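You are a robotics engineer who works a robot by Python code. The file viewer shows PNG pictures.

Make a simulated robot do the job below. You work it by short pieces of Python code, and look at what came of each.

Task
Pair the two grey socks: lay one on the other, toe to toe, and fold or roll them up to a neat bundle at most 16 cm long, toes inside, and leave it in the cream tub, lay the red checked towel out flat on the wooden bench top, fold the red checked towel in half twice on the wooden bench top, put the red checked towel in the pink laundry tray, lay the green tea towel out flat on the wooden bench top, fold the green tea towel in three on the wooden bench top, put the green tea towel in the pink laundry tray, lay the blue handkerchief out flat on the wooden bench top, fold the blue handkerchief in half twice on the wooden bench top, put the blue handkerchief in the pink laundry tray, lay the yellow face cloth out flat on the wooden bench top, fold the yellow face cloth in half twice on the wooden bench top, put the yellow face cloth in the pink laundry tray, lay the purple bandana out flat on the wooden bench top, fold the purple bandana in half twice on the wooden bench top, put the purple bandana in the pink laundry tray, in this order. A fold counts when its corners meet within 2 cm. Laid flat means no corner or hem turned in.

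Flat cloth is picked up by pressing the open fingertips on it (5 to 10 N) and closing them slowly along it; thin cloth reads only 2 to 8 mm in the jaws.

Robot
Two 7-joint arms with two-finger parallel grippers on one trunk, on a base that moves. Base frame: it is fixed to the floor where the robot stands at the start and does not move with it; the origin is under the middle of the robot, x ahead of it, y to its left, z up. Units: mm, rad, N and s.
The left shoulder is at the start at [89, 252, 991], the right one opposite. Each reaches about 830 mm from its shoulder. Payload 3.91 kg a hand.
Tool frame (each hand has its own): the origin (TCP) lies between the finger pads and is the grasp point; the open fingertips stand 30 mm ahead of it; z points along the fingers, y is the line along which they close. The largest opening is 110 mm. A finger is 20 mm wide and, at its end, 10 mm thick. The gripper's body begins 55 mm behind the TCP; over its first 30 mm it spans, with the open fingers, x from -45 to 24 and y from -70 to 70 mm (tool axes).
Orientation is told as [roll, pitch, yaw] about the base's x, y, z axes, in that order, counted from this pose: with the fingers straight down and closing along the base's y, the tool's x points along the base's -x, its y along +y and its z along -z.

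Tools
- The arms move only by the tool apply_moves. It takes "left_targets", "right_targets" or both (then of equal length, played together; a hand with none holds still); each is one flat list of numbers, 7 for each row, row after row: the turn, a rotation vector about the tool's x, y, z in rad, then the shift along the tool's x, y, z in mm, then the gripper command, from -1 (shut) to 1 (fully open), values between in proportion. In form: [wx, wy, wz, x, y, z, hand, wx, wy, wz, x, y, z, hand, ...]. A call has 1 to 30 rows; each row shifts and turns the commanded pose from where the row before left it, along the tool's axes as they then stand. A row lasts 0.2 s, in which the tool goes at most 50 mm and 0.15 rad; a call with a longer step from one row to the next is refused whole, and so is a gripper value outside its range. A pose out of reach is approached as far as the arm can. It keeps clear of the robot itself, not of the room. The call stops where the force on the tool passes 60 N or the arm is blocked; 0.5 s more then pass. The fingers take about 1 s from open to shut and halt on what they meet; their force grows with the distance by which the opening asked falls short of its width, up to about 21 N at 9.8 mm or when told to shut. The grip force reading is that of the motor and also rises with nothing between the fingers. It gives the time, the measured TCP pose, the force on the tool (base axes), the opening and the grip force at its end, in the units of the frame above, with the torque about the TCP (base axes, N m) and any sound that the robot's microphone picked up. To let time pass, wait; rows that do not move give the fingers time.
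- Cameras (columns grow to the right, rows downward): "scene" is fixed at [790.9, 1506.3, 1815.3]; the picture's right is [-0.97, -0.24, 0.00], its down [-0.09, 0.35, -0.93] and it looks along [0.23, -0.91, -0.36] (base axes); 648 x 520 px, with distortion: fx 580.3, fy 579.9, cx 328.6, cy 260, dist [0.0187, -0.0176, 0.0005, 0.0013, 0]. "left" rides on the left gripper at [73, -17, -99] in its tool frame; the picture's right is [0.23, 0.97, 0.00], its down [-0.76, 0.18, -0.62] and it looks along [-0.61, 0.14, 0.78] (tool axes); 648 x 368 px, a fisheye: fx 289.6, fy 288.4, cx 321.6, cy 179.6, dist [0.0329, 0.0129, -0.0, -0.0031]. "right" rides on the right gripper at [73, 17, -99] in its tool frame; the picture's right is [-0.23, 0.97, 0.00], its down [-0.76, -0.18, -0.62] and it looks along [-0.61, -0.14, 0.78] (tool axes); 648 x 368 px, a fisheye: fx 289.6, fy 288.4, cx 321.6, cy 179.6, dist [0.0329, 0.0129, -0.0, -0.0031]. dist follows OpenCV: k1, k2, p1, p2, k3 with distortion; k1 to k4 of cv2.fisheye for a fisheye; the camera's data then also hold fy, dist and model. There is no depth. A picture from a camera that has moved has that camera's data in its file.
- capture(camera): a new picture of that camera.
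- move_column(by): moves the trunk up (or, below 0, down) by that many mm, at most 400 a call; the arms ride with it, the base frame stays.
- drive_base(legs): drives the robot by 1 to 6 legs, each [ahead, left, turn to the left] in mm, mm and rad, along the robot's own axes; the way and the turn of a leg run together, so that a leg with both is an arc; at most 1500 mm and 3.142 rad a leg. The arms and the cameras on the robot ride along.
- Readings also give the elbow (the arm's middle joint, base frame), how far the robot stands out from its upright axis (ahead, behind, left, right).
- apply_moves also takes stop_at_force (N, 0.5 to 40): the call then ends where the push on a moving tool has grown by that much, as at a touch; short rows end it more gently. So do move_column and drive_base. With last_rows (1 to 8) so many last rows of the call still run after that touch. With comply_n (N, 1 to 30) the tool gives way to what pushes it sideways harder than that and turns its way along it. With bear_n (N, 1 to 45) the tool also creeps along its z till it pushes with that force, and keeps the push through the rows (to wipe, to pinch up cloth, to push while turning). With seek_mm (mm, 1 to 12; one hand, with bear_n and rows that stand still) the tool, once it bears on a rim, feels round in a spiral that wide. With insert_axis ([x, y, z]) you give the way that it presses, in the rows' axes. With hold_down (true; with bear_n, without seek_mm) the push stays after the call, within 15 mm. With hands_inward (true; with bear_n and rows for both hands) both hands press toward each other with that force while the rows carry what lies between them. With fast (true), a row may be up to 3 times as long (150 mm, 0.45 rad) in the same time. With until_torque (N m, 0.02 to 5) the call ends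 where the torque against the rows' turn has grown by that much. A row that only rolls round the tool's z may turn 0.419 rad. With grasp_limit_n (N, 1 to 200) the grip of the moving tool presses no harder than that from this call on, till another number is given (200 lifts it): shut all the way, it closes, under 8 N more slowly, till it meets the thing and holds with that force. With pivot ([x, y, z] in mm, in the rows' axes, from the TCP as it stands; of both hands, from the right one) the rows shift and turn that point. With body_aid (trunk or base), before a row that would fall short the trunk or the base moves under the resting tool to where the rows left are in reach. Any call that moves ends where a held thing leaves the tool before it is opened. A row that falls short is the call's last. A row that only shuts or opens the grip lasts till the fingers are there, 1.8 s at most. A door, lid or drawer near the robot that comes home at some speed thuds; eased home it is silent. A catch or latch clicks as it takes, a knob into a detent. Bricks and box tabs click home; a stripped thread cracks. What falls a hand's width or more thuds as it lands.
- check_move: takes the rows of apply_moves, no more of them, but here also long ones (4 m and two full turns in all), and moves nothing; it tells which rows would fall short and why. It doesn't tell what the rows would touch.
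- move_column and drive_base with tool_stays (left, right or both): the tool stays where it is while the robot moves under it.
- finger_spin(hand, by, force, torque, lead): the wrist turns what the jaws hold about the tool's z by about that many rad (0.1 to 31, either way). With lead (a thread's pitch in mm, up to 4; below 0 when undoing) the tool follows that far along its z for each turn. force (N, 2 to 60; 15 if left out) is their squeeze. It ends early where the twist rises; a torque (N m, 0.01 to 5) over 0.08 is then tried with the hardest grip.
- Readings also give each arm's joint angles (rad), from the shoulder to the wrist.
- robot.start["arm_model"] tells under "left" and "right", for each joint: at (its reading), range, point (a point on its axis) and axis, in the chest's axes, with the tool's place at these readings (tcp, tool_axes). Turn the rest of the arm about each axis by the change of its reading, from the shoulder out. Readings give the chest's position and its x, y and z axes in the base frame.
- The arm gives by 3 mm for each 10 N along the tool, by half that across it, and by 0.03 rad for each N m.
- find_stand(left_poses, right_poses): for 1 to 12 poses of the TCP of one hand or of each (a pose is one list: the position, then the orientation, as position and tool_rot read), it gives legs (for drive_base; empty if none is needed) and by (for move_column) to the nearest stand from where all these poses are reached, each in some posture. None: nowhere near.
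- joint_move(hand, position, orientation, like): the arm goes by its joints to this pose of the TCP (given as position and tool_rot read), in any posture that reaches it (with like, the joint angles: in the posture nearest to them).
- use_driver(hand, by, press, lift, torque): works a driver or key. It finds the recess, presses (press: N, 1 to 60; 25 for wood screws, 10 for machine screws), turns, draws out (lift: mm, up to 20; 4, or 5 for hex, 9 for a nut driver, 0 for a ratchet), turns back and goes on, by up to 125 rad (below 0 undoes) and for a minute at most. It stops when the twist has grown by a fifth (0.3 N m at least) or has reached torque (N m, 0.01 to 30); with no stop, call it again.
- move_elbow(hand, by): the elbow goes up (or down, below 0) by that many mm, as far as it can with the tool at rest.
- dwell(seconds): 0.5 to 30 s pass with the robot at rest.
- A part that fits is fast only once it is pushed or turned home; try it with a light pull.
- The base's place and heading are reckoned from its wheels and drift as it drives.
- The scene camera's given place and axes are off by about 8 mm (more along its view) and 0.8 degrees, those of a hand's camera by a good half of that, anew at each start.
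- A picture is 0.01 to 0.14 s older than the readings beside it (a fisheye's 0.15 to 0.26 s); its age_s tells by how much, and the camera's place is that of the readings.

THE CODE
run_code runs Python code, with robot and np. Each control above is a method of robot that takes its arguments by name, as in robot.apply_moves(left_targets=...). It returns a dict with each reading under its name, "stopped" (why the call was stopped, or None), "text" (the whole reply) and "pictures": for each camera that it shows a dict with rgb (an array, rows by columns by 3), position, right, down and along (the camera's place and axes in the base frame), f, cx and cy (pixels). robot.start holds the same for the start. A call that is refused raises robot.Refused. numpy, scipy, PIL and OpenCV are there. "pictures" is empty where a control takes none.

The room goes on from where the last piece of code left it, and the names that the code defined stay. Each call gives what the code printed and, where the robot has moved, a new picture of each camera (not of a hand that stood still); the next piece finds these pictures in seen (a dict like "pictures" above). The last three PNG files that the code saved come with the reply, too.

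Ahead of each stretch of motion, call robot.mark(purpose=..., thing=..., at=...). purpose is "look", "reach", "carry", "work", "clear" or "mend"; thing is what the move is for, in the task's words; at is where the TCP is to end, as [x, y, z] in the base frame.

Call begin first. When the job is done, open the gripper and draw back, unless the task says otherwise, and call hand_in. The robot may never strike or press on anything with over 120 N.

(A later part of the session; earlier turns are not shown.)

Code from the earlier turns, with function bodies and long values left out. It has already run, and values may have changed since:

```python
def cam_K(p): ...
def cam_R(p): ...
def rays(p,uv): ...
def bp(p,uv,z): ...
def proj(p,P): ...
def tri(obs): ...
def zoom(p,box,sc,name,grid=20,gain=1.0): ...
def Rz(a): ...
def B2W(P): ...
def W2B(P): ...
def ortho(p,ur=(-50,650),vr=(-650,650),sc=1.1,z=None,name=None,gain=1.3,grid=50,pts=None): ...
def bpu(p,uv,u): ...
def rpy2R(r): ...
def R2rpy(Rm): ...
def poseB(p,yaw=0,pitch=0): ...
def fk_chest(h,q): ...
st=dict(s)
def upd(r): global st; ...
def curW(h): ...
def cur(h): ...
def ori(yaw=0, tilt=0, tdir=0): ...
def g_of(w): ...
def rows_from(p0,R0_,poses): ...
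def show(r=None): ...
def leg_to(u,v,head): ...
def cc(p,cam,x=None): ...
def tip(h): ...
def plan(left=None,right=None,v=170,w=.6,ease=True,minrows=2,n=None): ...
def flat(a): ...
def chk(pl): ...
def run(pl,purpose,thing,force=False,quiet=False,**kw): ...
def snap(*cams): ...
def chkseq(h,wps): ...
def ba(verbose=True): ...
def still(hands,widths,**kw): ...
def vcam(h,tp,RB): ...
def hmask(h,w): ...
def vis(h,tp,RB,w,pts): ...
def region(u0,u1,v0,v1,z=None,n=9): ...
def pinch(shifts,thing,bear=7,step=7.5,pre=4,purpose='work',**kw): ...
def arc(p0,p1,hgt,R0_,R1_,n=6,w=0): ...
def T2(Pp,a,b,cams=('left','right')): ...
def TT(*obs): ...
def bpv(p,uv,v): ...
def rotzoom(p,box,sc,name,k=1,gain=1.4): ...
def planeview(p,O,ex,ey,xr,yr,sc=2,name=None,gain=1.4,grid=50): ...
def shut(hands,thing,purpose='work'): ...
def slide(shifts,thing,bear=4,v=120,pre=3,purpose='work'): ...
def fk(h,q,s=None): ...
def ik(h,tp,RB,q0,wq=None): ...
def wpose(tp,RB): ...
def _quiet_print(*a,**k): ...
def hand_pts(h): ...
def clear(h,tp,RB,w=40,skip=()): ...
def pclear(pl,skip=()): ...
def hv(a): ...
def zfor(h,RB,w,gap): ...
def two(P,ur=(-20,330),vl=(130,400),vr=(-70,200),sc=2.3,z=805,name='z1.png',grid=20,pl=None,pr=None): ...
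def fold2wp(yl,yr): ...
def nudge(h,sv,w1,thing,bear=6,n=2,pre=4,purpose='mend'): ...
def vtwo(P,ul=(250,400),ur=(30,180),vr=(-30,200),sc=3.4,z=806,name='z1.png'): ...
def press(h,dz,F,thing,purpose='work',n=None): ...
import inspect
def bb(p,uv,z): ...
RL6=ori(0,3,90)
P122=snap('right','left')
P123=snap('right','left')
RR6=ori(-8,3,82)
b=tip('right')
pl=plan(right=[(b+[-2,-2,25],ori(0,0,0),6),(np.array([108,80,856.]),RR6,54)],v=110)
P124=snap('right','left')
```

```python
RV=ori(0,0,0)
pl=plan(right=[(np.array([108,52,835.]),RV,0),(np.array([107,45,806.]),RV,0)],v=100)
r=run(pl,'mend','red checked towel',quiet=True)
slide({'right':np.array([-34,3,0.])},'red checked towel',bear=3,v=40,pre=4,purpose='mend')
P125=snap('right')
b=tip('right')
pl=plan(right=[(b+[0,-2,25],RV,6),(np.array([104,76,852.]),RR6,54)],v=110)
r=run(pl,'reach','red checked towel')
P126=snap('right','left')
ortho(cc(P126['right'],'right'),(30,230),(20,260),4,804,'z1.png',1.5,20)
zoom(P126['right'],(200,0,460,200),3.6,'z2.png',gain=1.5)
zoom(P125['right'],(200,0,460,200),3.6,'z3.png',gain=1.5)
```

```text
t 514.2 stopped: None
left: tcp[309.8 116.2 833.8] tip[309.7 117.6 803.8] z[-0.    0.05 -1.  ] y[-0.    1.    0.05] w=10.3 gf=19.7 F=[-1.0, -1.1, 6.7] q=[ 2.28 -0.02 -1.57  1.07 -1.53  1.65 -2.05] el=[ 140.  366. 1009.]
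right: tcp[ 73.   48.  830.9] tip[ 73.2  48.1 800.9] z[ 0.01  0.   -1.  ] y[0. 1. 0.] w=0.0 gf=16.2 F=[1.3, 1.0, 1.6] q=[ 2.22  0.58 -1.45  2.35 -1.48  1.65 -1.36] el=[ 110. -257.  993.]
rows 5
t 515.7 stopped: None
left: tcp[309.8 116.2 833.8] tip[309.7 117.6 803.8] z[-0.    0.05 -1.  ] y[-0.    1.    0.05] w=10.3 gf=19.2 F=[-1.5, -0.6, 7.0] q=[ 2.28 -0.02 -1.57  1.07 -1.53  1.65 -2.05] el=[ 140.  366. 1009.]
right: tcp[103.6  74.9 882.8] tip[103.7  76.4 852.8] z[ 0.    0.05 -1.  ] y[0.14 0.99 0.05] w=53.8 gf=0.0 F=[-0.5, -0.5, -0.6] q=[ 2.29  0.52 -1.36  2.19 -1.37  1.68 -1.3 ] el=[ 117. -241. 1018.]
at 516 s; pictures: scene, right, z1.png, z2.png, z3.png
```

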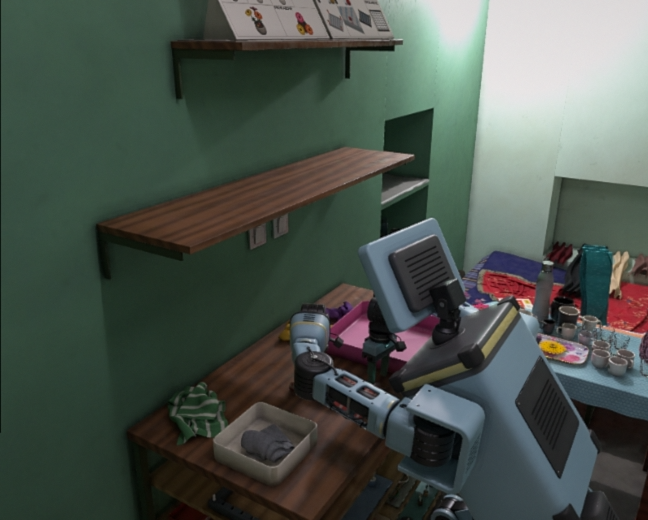

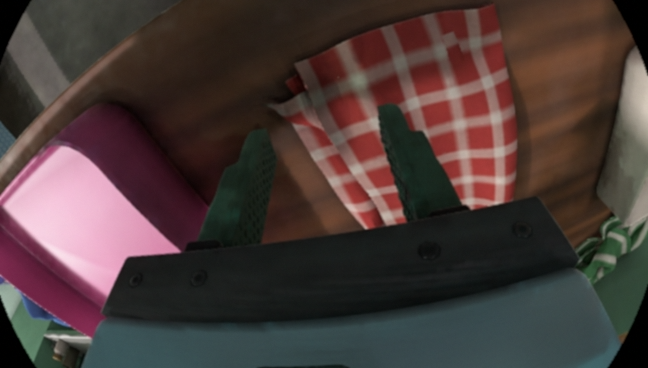

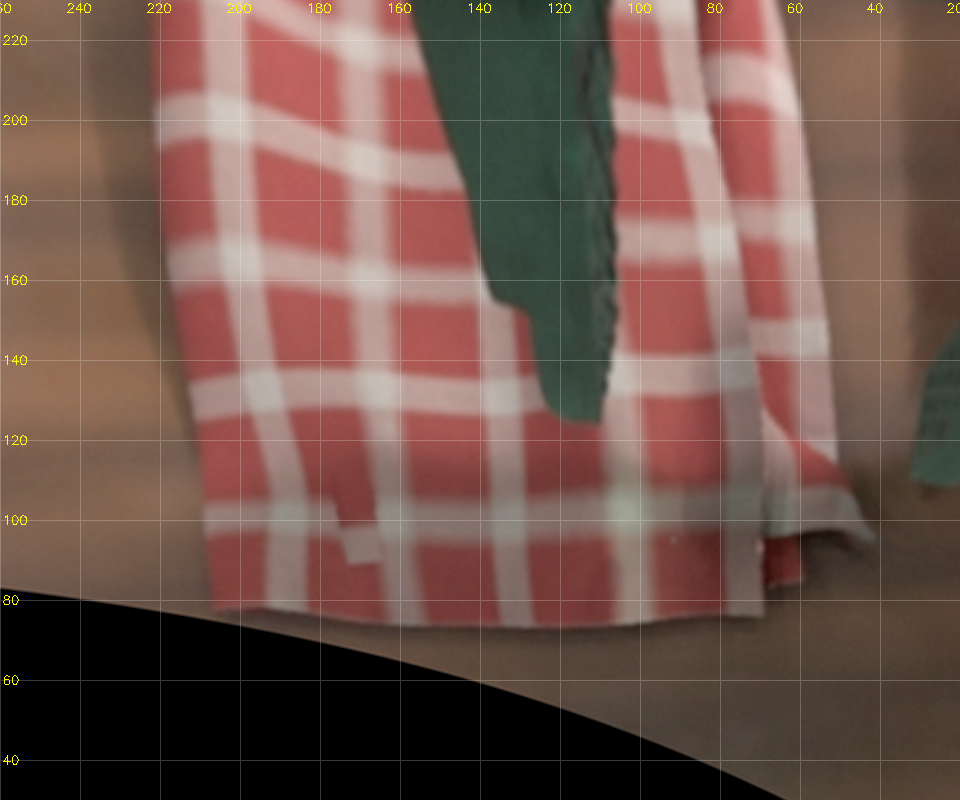

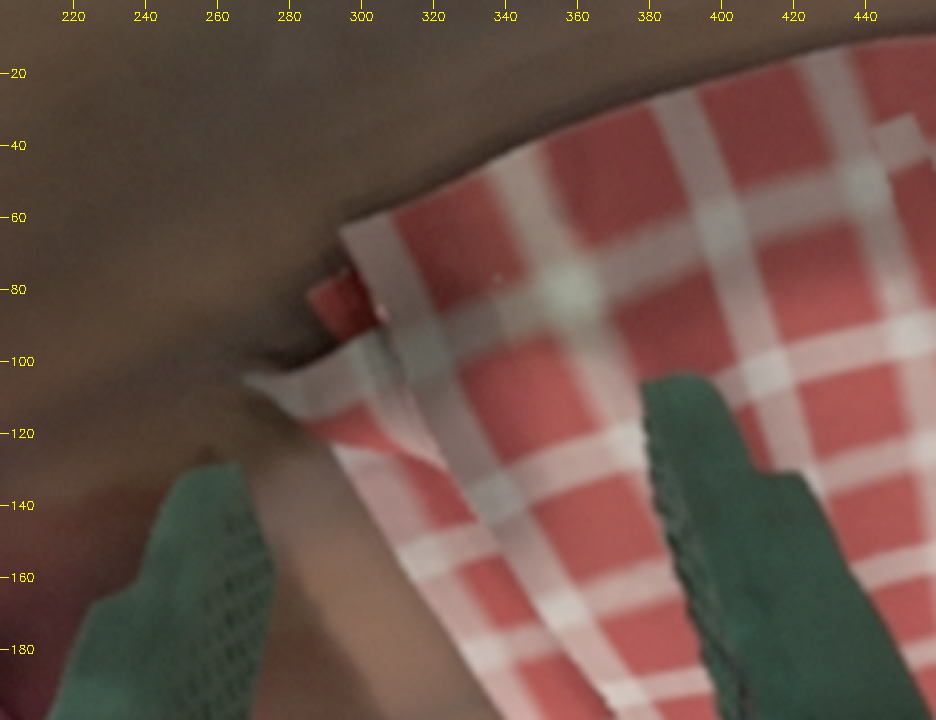

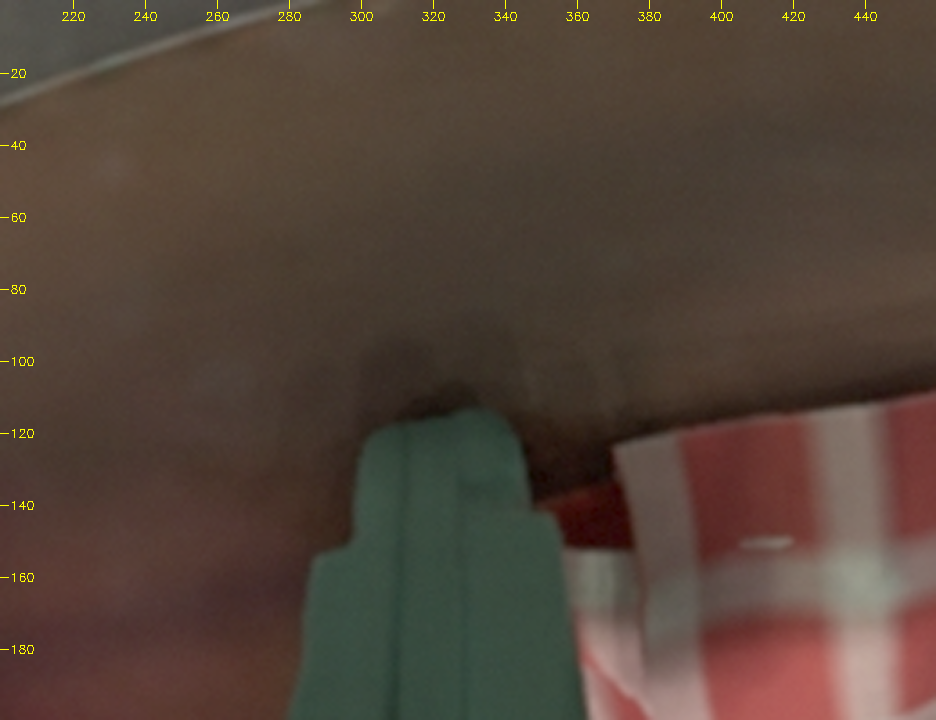

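```python
RT=ori(0,9,90)
z=zfor('right',RT,72,3)
pl=plan(right=[(np.array([102,72,z+18]),RT,72),(np.array([102,72,z]),RT,72)],v=90)
print(z,pclear(pl))
r=run(pl,'reach','red checked towel',quiet=True)
nudge('right',np.array([0,14,-2.2]),44,'red checked towel',bear=2.5,n=4,pre=4,purpose='reach')
P127=snap('right','left')
ortho(cc(P127['right'],'right'),(30,230),(20,260),4,804,'z1.png',1.5,20)
zoom(P127['right'],(200,20,460,220),3.6,'z2.png',gain=1.5)
```

```text
right {'ftip': 3.0, 'trayN': 57, 'trayL': 43} reach 325 341
811.2 None
t 518.7 stopped: None
left: tcp[309.8 116.2 833.8] tip[309.7 117.6 803.8] z[-0.    0.05 -1.  ] y[-0.    1.    0.05] w=10.3 gf=19.2 F=[-1.0, -0.6, 6.8] q=[ 2.28 -0.02 -1.57  1.07 -1.53  1.65 -2.05] el=[ 140.  366. 1009.]
right: tcp[105.2  79.7 834.3] tip[105.1  84.3 804.6] z[-0.    0.15 -0.99] y[0.   0.99 0.15] w=44.1 gf=0.6 F=[-1.1, -0.2, 2.7] q=[ 2.17  0.56 -1.41  2.25 -1.52  1.55 -1.45] el=[ 111. -255.  979.]
at 519 s; pictures: scene, right, z1.png, z2.png
```

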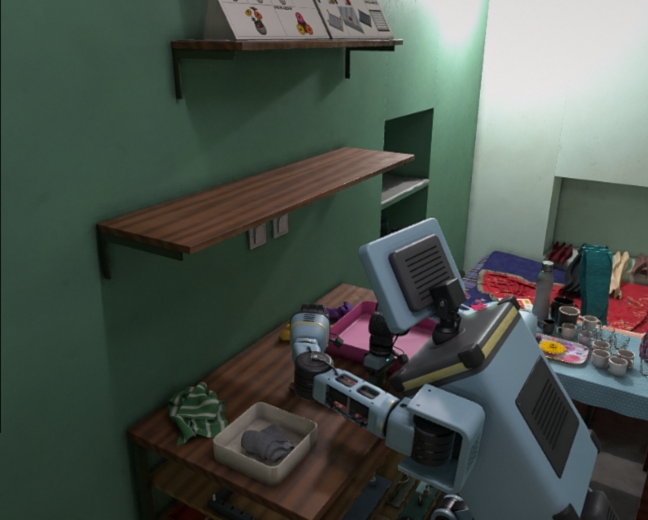

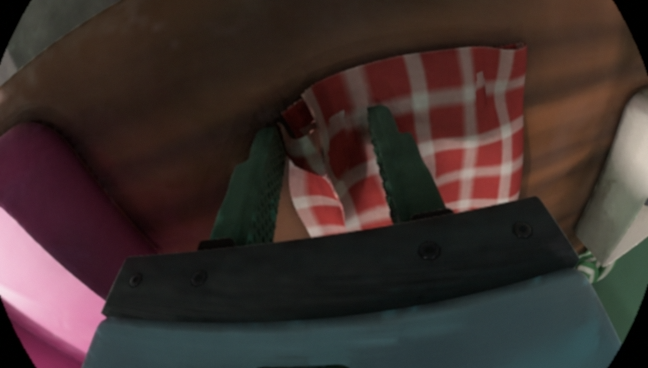

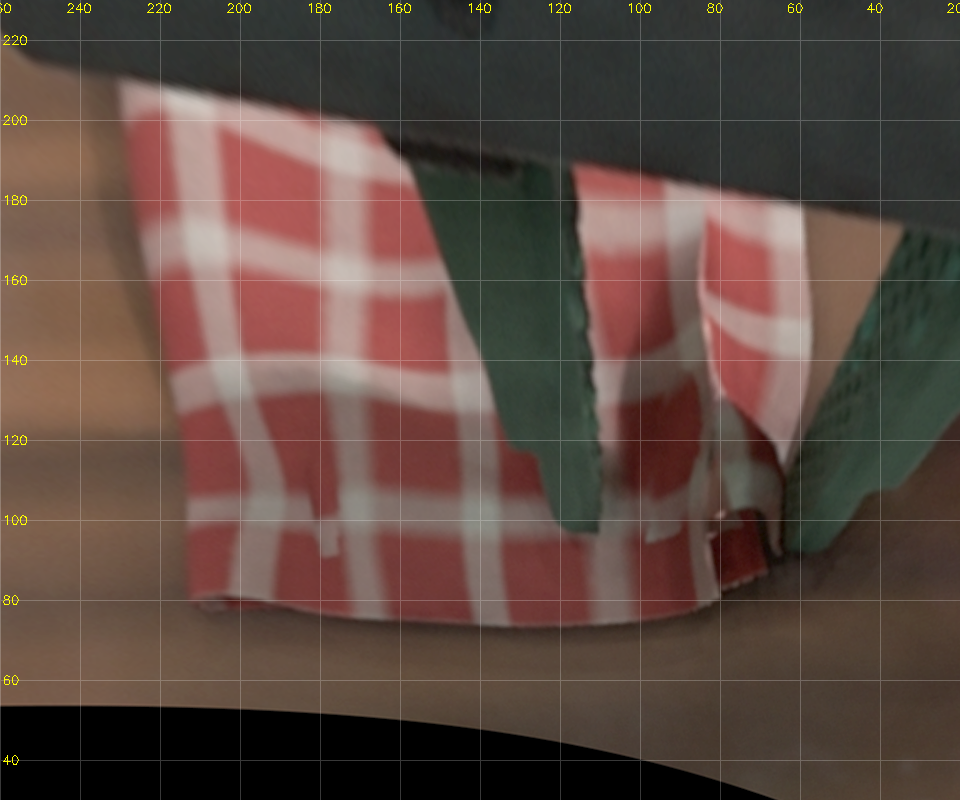

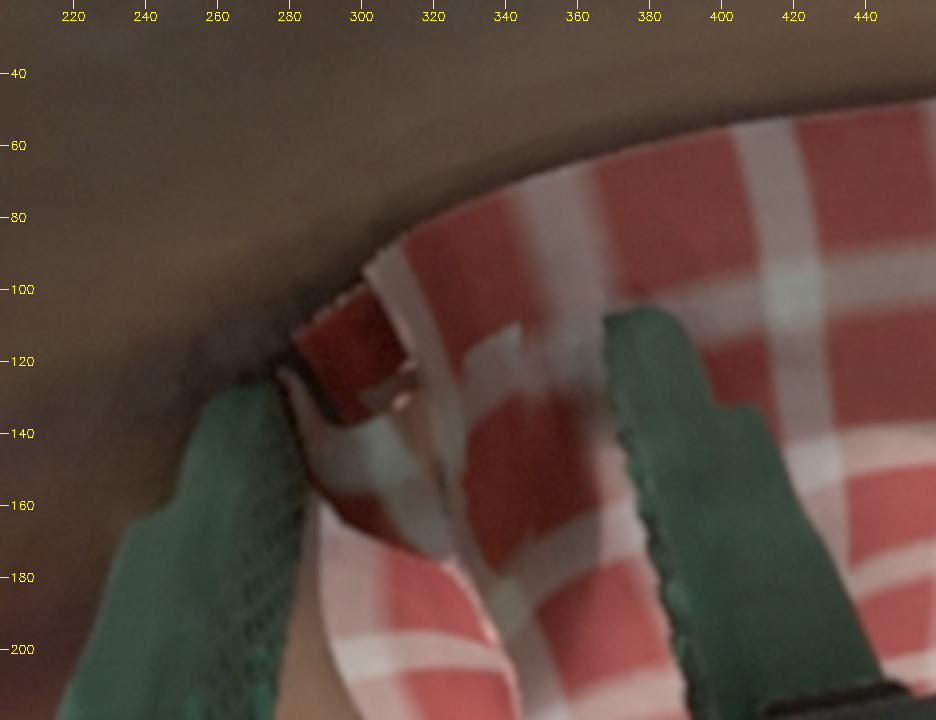

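```python
RR6=ori(0,3.5,90)
pl=plan(right=[(np.array([105,85,803.]),RR6,44)],n=2)
r=run(pl,'reach','red checked towel',quiet=True)
pinch({'right':np.array([0,22,1.])},'red checked towel',bear=7,pre=4,purpose='reach')
a=tip('left');b=tip('right')
RLc=ori(0,0,0);RRc=ori(0,0,0)
pl=plan(left=[(a+[2,18,50],RLc,0)],right=[(b+[-3,22,50],RRc,0)],v=70)
r=run(pl,'carry','red checked towel')
P128=snap('right','left','scene')
zoom(P128['right'],(200,0,460,220),3.6,'z2.png',gain=1.5)
zoom(P128['left'],(200,0,460,220),3.6,'z3.png',gain=1.5)
```

```text
t 522.3 stopped: None
left: tcp[309.7 116.2 833.8] tip[309.6 117.7 803.8] z[-0.    0.05 -1.  ] y[-0.    1.    0.05] w=10.3 gf=19.5 F=[-0.5, -0.9, 6.2] q=[ 2.28 -0.02 -1.57  1.07 -1.53  1.65 -2.05] el=[ 140.  366. 1009.]
right: tcp[104.2 105.6 837.4] tip[104.4 107.6 807.5] z[ 0.01  0.07 -1.  ] y[0.   1.   0.07] w=9.6 gf=20.9 F=[-0.3, -2.6, 9.1] q=[ 2.2   0.42 -1.44  2.17 -1.52  1.62 -1.39] el=[ 130. -212.  988.]
rows 6
t 523.8 stopped: None
left: tcp[312.1 136.3 881. ] tip[312.3 136.4 851. ] z[ 0.  0. -1.] y[-0.  1.  0.] w=9.4 gf=17.0 F=[-0.2, 0.7, -0.3] q=[ 2.34  0.06 -1.51  1.13 -1.49  1.69 -2.06] el=[ 142.  389. 1031.]
right: tcp[101.3 128.8 883.5] tip[101.1 128.9 853.5] z[-0.01  0.   -1.  ] y[-0.01  1.    0.  ] w=5.7 gf=14.2 F=[0.1, 1.0, -0.6] q=[ 2.3   0.3  -1.38  2.06 -1.38  1.72 -1.36] el=[ 136. -172. 1022.]
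at 524 s; pictures: scene, right, left, z2.png, z3.png
```

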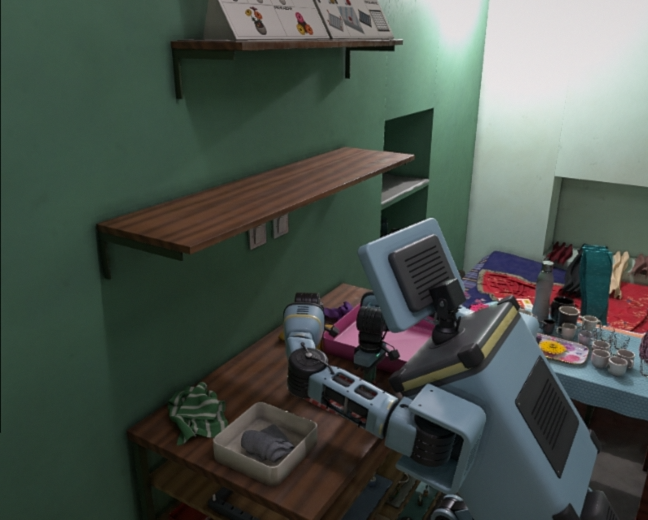

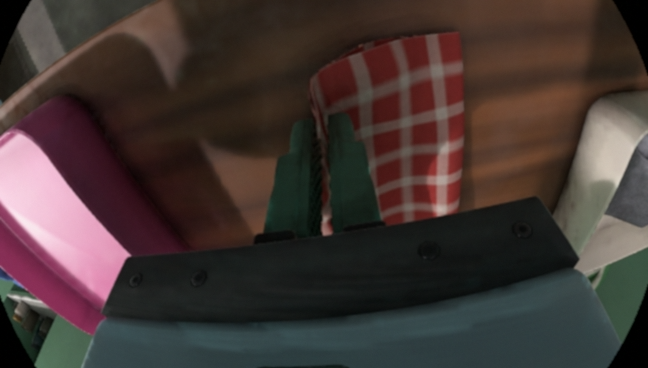

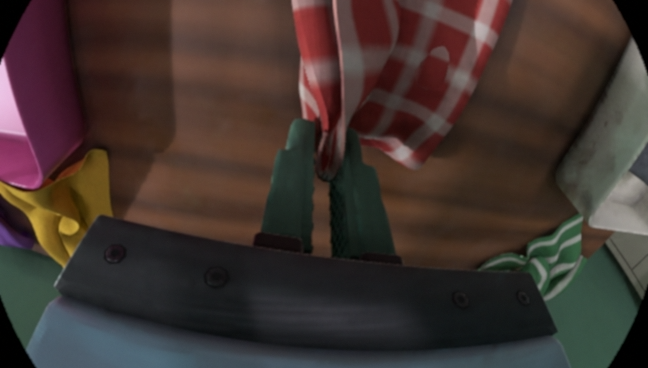

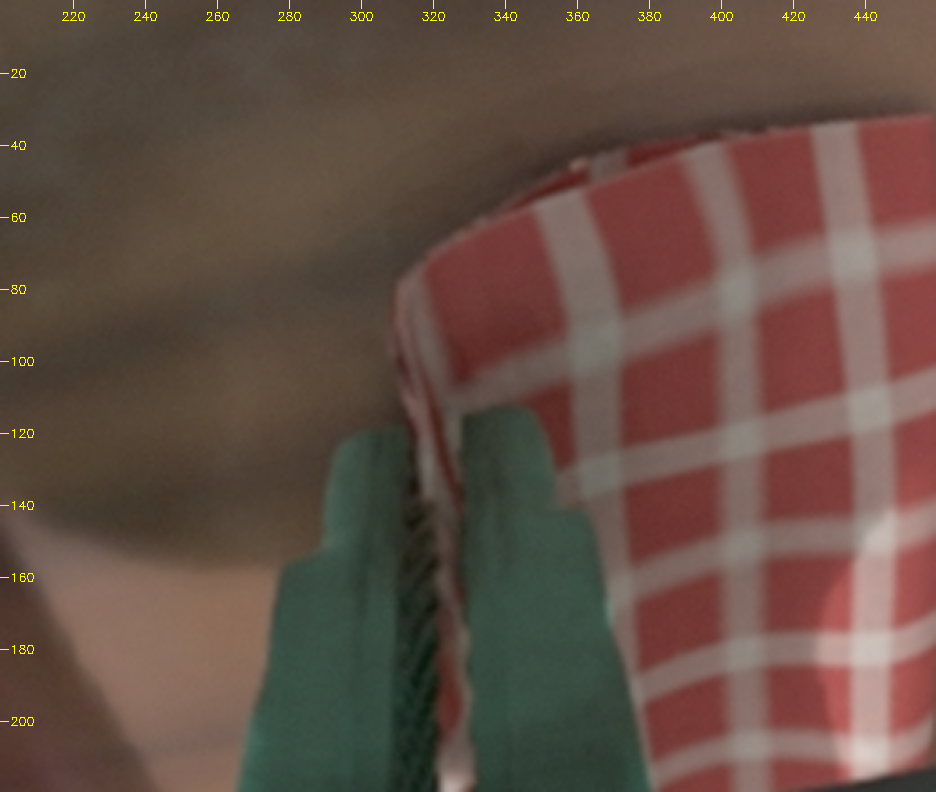

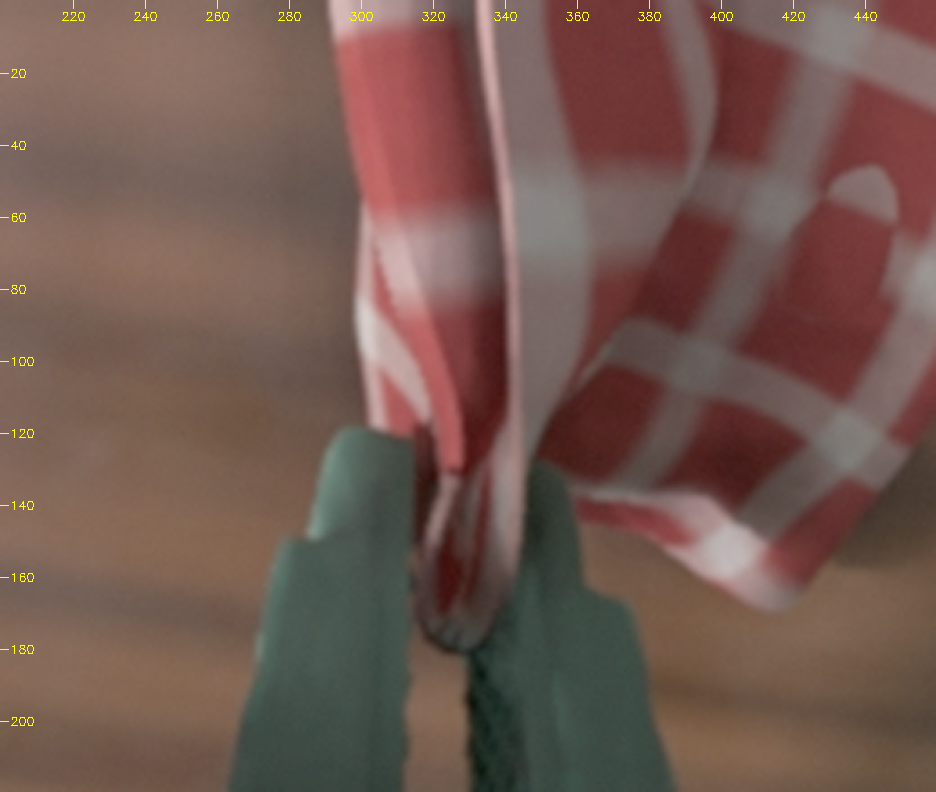

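```python
pl=plan(left=[(np.array([314,160,910.]),ori(0,4,-90),0),(np.array([315,150,1000.]),ori(0,8,-90),0)],right=[(np.array([99,152,912.]),RRc,0),(np.array([98,143,1002.]),RRc,0)],v=110)
print(pclear(pl))
r=run(pl,'carry','red checked towel')
P129=snap('right','left','scene')
zoom(P129['right'],(200,0,460,220),3.6,'z2.png',gain=1.5)
zoom(P129['left'],(200,0,460,220),3.6,'z3.png',gain=1.5)
zoom(P129['scene'],(280,290,440,420),6,'z1.png',gain=1.5)
```

```text
left {'ftip': 55.2} reach 566 595
right {'ftip': 57.6} reach 384 442
None
rows 9
t 526.1 stopped: None
left: tcp[ 315.5  153.4 1029.7] tip[ 315.3  149.4 1000. ] z[-0.01 -0.13 -0.99] y[-0.    0.99 -0.13] w=9.4 gf=17.4 F=[-0.3, -0.1, -0.2] q=[ 2.53  0.05 -1.34  0.93 -1.35  1.85 -2.18] el=[ 125.  392. 1100.]
right: tcp[  98.8  145.  1032. ] tip[  98.6  144.9 1002. ] z[-0.01 -0.   -1.  ] y[ 0.  1. -0.] w=5.7 gf=14.1 F=[0.2, 0.8, -0.5] q=[ 2.6   0.22 -1.24  1.79 -1.08  1.86 -1.42] el=[ 117. -145. 1122.]
at 527 s; pictures: scene, right, left, z2.png, z3.png, z1.png
```

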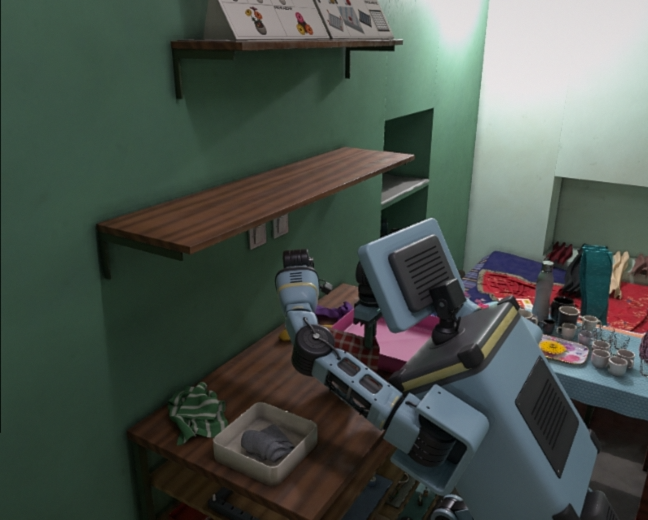

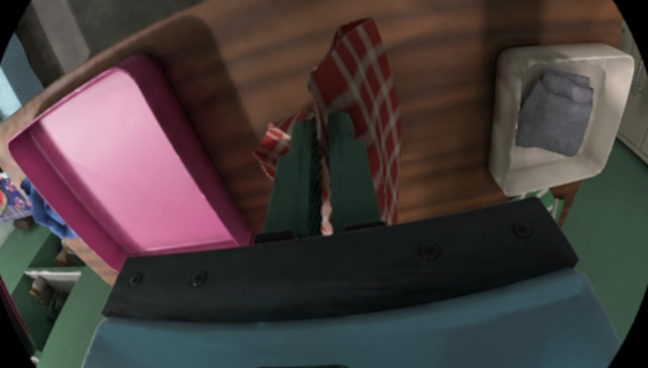

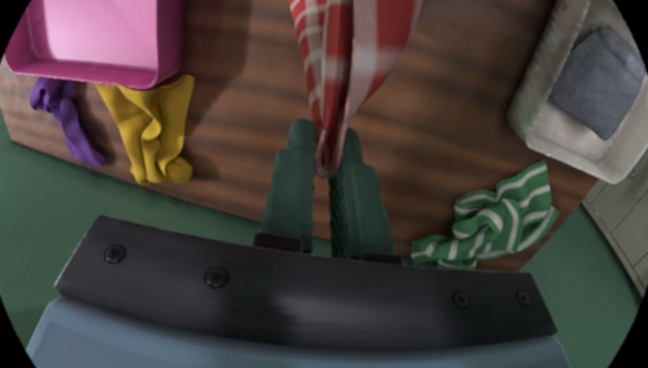

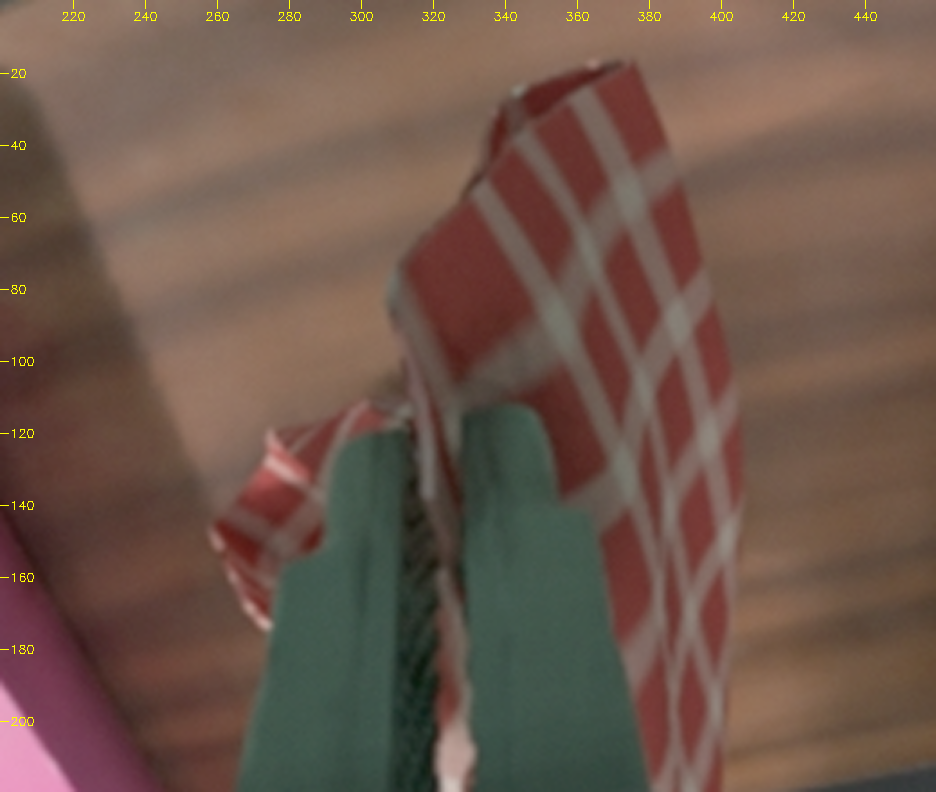

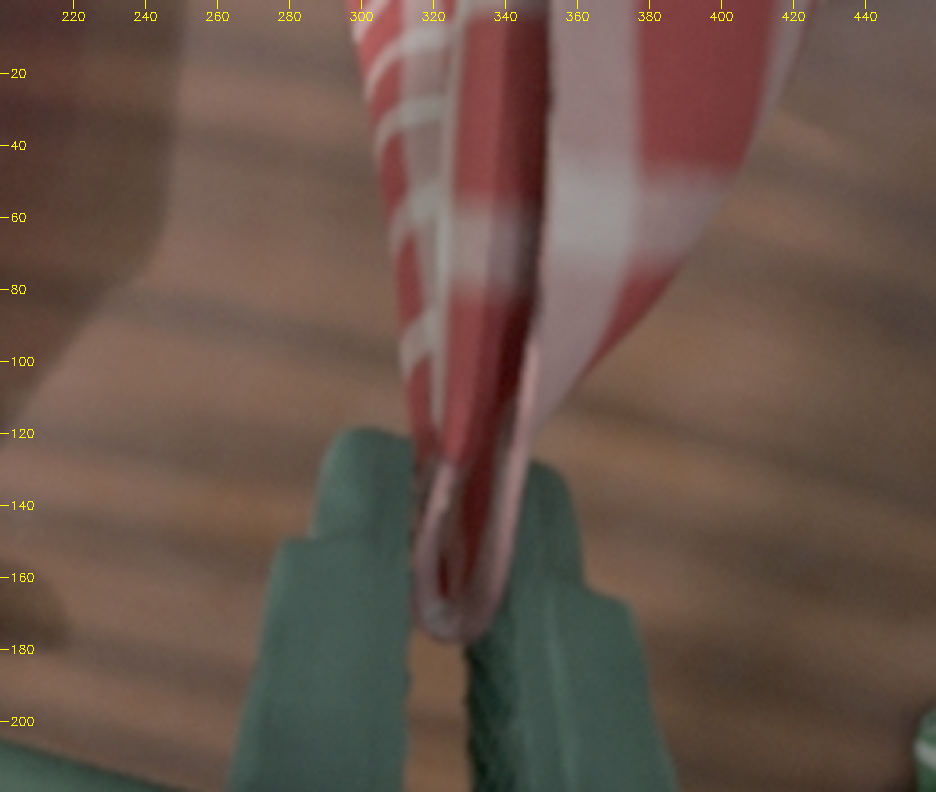

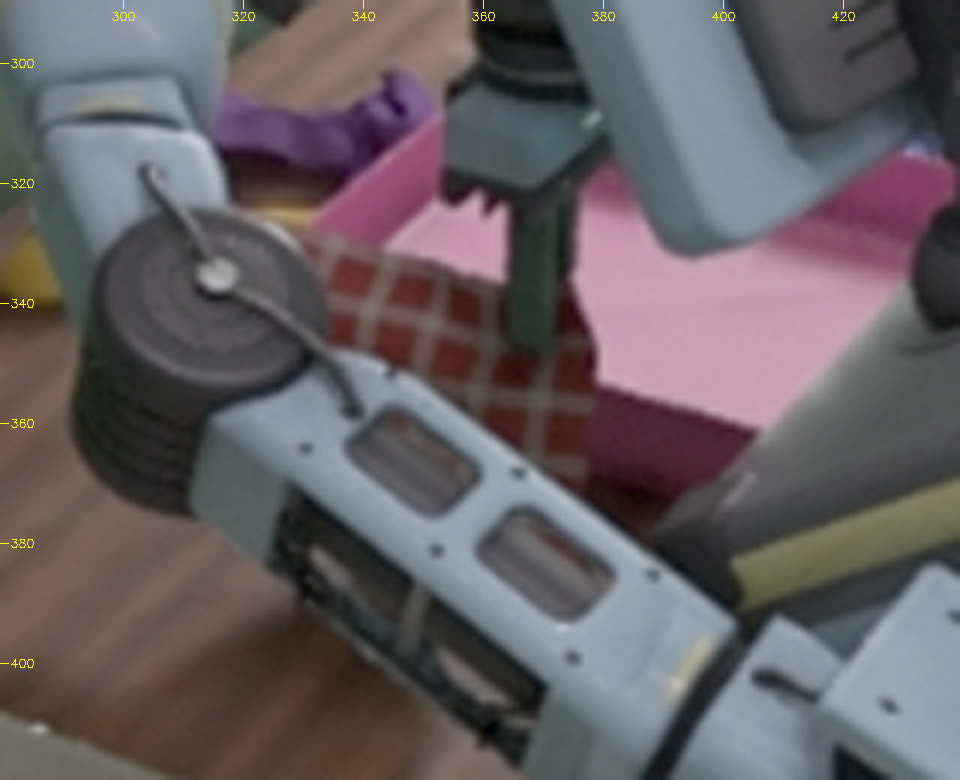

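```python
pr=cc(P129['right'],'right'); pl_=cc(P129['left'],'left')
for uv in [(258,148),(275,120),(300,110),(272,175),(375,18),(343,25),(406,140)]:
    print(uv,[bb(pr,uv,z).tolist() for z in (803,830,860,900,940,980)])
for uv in [(297,0),(305,45),(312,100),(325,60),(425,0)]:
    print('L',uv,[bb(pl_,uv,z).tolist() for z in (830,860,900,940,980,1010)])
zoom(P129['right'],(240,90,340,190),9,'z2.png',gain=1.5)
zoom(P129['left'],(270,0,370,190),5,'z3.png',gain=1.5)
zoom(P128['left'],(270,0,370,190),5,'z1.png',gain=1.5)
```

```text
(258, 148) [[209.0, 27.0, 803.0], [194.0, 38.0, 830.0], [177.0, 51.0, 860.0], [155.0, 67.0, 900.0], [133.0, 83.0, 940.0], [111.0, 99.0, 980.0]]
(275, 120) [[174.0, 64.0, 803.0], [162.0, 72.0, 830.0], [149.0, 81.0, 860.0], [131.0, 93.0, 900.0], [113.0, 104.0, 940.0], [95.0, 116.0, 980.0]]
(300, 110) [[168.0, 99.0, 803.0], [157.0, 104.0, 830.0], [144.0, 110.0, 860.0], [127.0, 117.0, 900.0], [110.0, 125.0, 940.0], [92.0, 132.0, 980.0]]
(272, 175) [[258.0, 31.0, 803.0], [239.0, 42.0, 830.0], [218.0, 54.0, 860.0], [190.0, 69.0, 900.0], [162.0, 85.0, 940.0], [134.0, 101.0, 980.0]]
(375, 18) [[76.0, 208.0, 803.0], [72.0, 204.0, 830.0], [68.0, 200.0, 860.0], [62.0, 194.0, 900.0], [56.0, 188.0, 940.0], [50.0, 183.0, 980.0]]
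(343, 25) [[78.0, 172.0, 803.0], [73.0, 171.0, 830.0], [69.0, 170.0, 860.0], [63.0, 169.0, 900.0], [57.0, 167.0, 940.0], [50.0, 166.0, 980.0]]
(406, 140) [[241.0, 226.0, 803.0], [224.0, 221.0, 830.0], [204.0, 215.0, 860.0], [178.0, 207.0, 900.0], [152.0, 199.0, 940.0], [126.0, 191.0, 980.0]]
L (297, 0) [[265.0, 92.0, 830.0], [263.0, 98.0, 860.0], [260.0, 105.0, 900.0], [258.0, 113.0, 940.0], [255.0, 121.0, 980.0], [253.0, 127.0, 1010.0]]
L (305, 45) [[308.0, 108.0, 830.0], [302.0, 113.0, 860.0], [293.0, 118.0, 900.0], [285.0, 124.0, 940.0], [276.0, 129.0, 980.0], [269.0, 133.0, 1010.0]]
L (312, 100) [[366.0, 128.0, 830.0], [353.0, 130.0, 860.0], [337.0, 133.0, 900.0], [320.0, 136.0, 940.0], [304.0, 139.0, 980.0], [292.0, 141.0, 1010.0]]
L (325, 60) [[319.0, 132.0, 830.0], [311.0, 133.0, 860.0], [301.0, 136.0, 900.0], [291.0, 138.0, 940.0], [281.0, 141.0, 980.0], [273.0, 142.0, 1010.0]]
L (425, 0) [[233.0, 208.0, 830.0], [234.0, 202.0, 860.0], [236.0, 194.0, 900.0], [237.0, 186.0, 940.0], [239.0, 178.0, 980.0], [240.0, 172.0, 1010.0]]
at 527 s; pictures: z2.png, z3.png, z1.png
```

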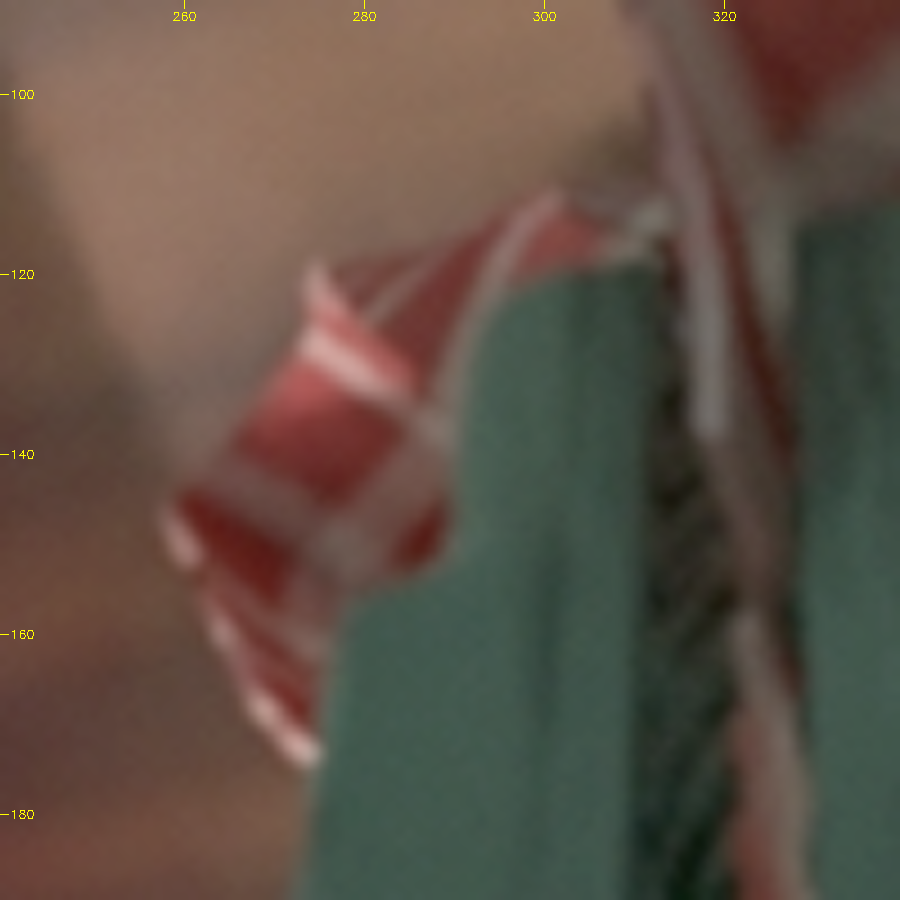

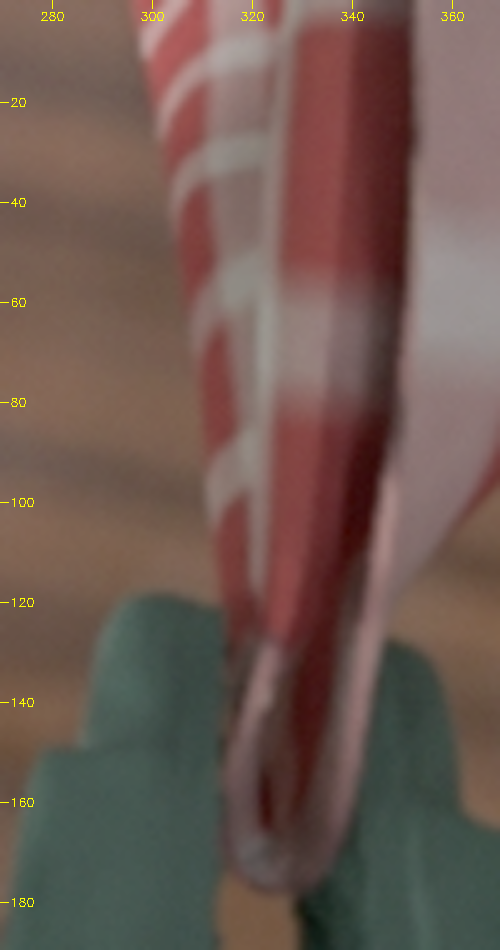

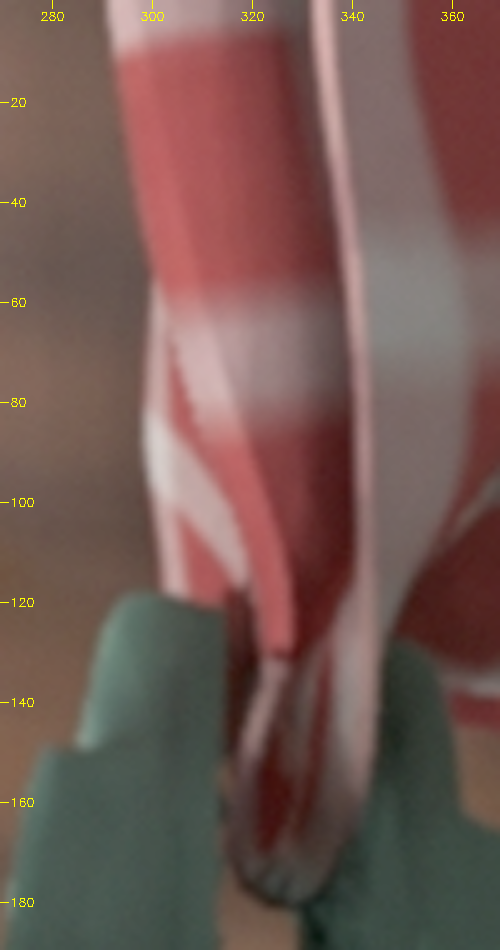

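```python
pl=plan(right=[(tip('right'),ori(0,28,90),0)],w=.7)
r=run(pl,'look','red checked towel')
P130=snap('right','left','scene')
zoom(P130['right'],(140,0,400,240),3.6,'z2.png',gain=1.6)
planeview(cc(P130['right'],'right'),(0,140,0),(1,0,0),(0,0,1),(30,380),(790,1040),2.6,'z1.png',1.6,20)
```

```text
rows 6
t 529.3 stopped: None
left: tcp[ 315.4  153.7 1029.6] tip[315.2 149.7 999.9] z[-0.01 -0.13 -0.99] y[-0.    0.99 -0.13] w=9.4 gf=17.1 F=[-0.5, 0.1, -0.3] q=[ 2.53  0.05 -1.35  0.93 -1.35  1.85 -2.17] el=[ 125.  392. 1100.]
right: tcp[  98.6  130.5 1029.3] tip[  98.9  144.6 1002.8] z[ 0.01  0.47 -0.88] y[-0.    0.88  0.47] w=5.7 gf=14.3 F=[0.6, 0.6, -0.4] q=[ 2.39  0.48 -1.05  2.06 -1.2   1.52 -1.43] el=[ 111. -232. 1057.]
at 530 s; pictures: scene, right, z2.png, z1.png
```

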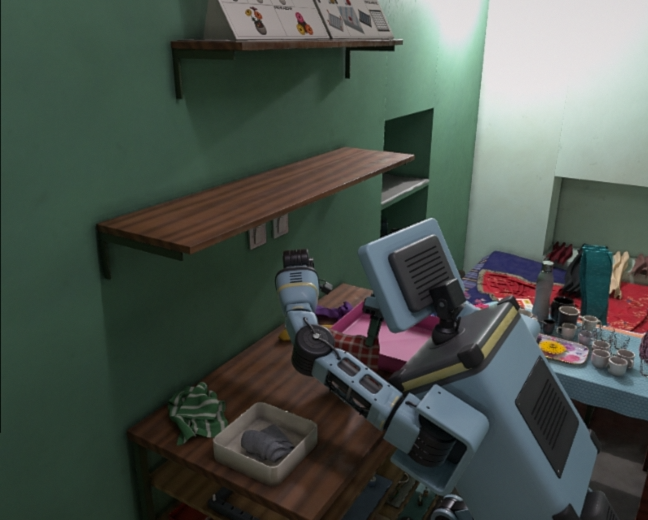

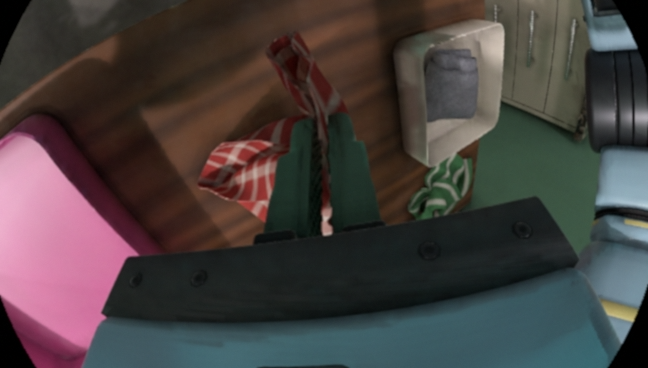

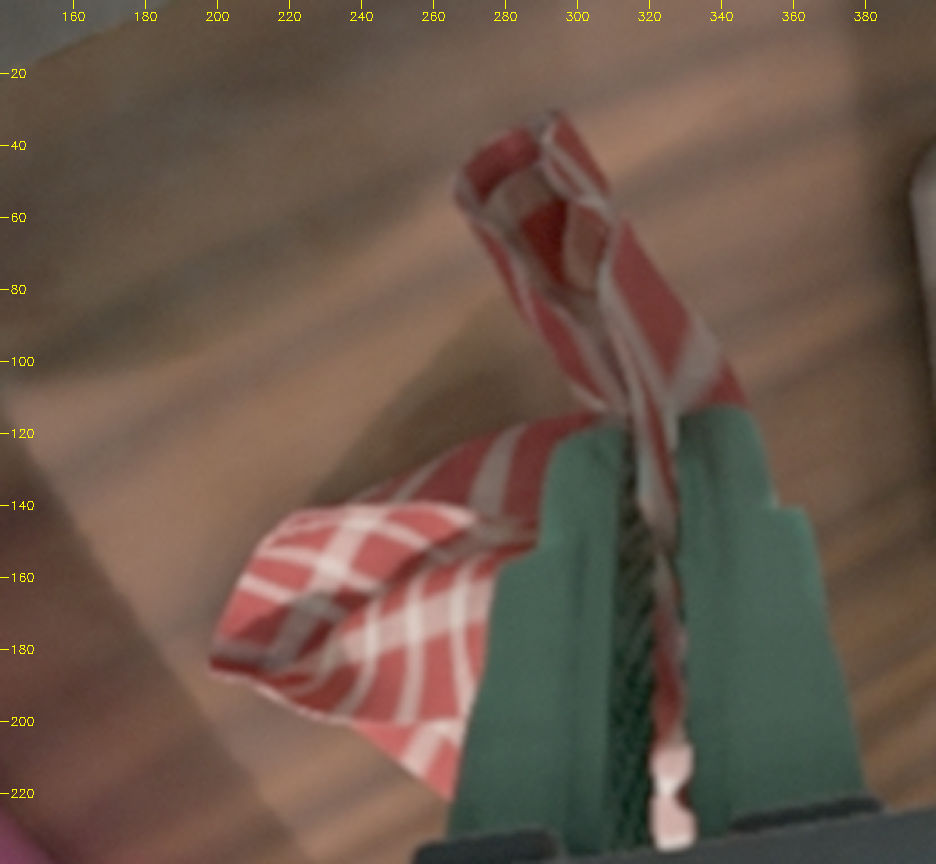

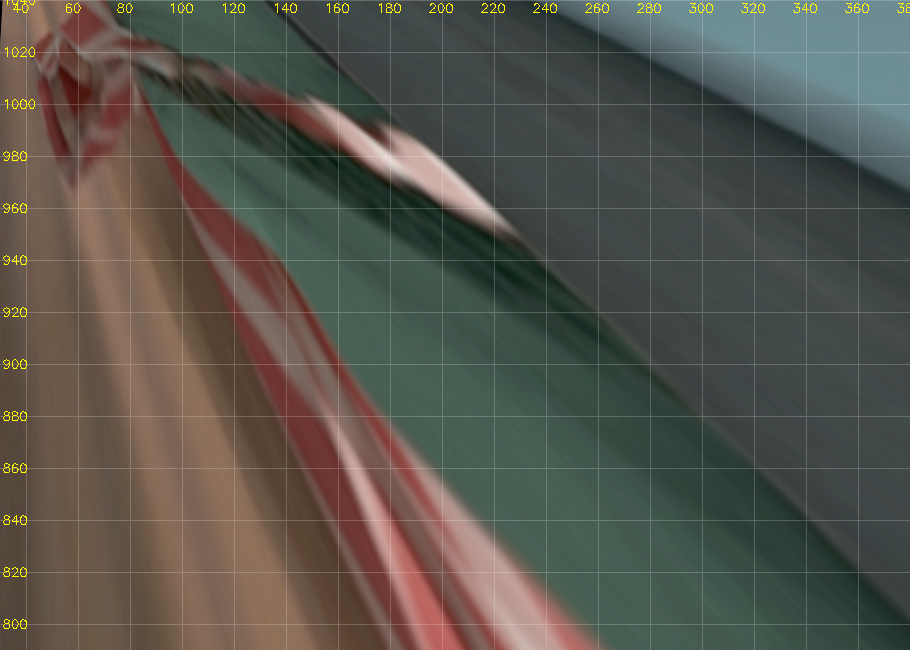

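```python
print(TT((P129['right'],'right',(258,148)),(P130['right'],'right',(198,184))))
print(TT((P129['right'],'right',(375,18)),(P130['right'],'right',(293,32))))
print(TT((P129['right'],'right',(275,120)),(P130['right'],'right',(222,142))))
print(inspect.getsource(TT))
print(robot.start['text'][:1500])
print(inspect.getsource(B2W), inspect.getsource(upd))
```

```text
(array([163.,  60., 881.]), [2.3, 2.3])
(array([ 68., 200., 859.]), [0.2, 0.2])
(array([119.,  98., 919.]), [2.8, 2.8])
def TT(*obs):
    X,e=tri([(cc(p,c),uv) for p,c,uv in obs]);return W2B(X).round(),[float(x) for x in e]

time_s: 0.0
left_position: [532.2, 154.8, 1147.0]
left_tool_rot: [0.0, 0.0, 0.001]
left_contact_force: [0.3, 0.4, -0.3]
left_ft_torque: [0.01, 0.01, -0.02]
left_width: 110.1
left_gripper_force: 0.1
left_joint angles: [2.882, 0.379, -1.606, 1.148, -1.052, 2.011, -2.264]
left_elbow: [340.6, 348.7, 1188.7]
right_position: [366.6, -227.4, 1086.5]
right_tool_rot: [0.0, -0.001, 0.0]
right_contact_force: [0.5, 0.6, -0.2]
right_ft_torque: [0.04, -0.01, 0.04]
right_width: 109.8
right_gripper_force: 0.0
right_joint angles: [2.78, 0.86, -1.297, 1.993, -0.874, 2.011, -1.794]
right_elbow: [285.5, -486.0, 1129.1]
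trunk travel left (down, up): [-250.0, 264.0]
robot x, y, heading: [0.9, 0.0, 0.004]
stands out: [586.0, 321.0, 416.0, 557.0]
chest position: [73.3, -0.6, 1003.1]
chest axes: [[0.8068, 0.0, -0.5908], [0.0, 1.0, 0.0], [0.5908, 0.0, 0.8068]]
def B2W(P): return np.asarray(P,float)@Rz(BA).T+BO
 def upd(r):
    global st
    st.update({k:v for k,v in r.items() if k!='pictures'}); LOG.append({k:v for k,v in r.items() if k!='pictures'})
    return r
at 530 s; pictures: none, as the robot has not moved
```

```python
RLk=ori(0,22,-75); RRk=ori(0,8,-120)
pl=plan(left=[(np.array([308,70,1050.]),RLk,0)],right=[(np.array([92,66,1052.]),RRk,0)],v=110,w=.6)
print(pclear(pl)); print(chk(pl))
print(robot.start['arm_model']['right'][-1] if isinstance(robot.start['arm_model']['right'],list) else {k:v for k,v in robot.start['arm_model']['right'].items()})
print(st['text'])
```

```text
left {} reach 597 598
right {} reach 385 451
None
every row is in reach
{'at': [2.77979, 0.86115, -1.29608, 1.99247, -0.87476, 2.00992, -1.7935], 'range': [[-1.15192, 2.96706], [-0.40143, 2.56563], [-2.56563, 2.56563], [0.03491, 2.51327], [-2.86234, 2.86234], [-2.00713, 2.00713], [-3.00197, 3.00197]], 'point': [[20.0, -182.0, 0.0], [20.0, -252.0, 0.0], [43.0, -327.7, 60.8], [96.9, -485.6, 226.2], [94.4, -411.9, 297.8], [75.6, -227.6, 394.1], [108.1, -227.5, 349.8]], 'axis': [[0.0, -1.0, 0.0], [0.9352, 0.0, -0.354], [0.2307, -0.7586, 0.6094], [-0.973, -0.1768, 0.1482], [-0.0901, 0.8826, 0.4613], [-0.7869, 0.2209, -0.5762], [0.5909, 0.0003, -0.8068]], 'slides': [False, False, False, False, False, False, False], 'tcp': [187.9, -227.5, 240.8], 'tool_axes': [[-0.8068, 0.0, -0.5909], [-0.0002, 1.0, 0.0002], [0.5909, 0.0003, -0.8068]]}
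time_s: 529.3
left_position: [1245.5, 42.4, 1029.6]
left_tool_rot: [-0.135, 0.007, -0.295]
left_contact_force: [-0.5, 0.1, -0.3]
left_ft_torque: [0.0, 0.0, 0.04]
left_width: 9.4
left_gripper_force: 17.1
left_joint angles: [2.532, 0.052, -1.346, 0.93, -1.353, 1.847, -2.175]
left_elbow: [1133.0, 325.6, 1100.4]
right_position: [1031.3, 83.2, 1029.3]
right_tool_rot: [0.488, -0.009, -0.298]
right_contact_force: [0.6, 0.6, -0.4]
right_ft_torque: [0.0, -0.01, -0.01]
right_width: 5.7
right_gripper_force: 14.3
right_joint angles: [2.388, 0.482, -1.052, 2.063, -1.196, 1.52, -1.426]
right_elbow: [937.5, -267.5, 1056.6]
right joints allow a turn about the tool's z of: [4.712, -1.571]
trunk travel left (down, up): [-245.0, 270.0]
robot x, y, heading: [682.7, 211.3, -0.291]
stands out: [648.0, 322.0, 316.0, 456.0]
chest position: [747.2, 188.5, 998.6]
chest axes: [[0.7701, -0.2309, -0.5947], [0.2872, 0.9579, -0.0001], [0.5696, -0.1707, 0.804]]
stops so far: 1, the hardest at 86 N
at 530 s; pictures: scene
```

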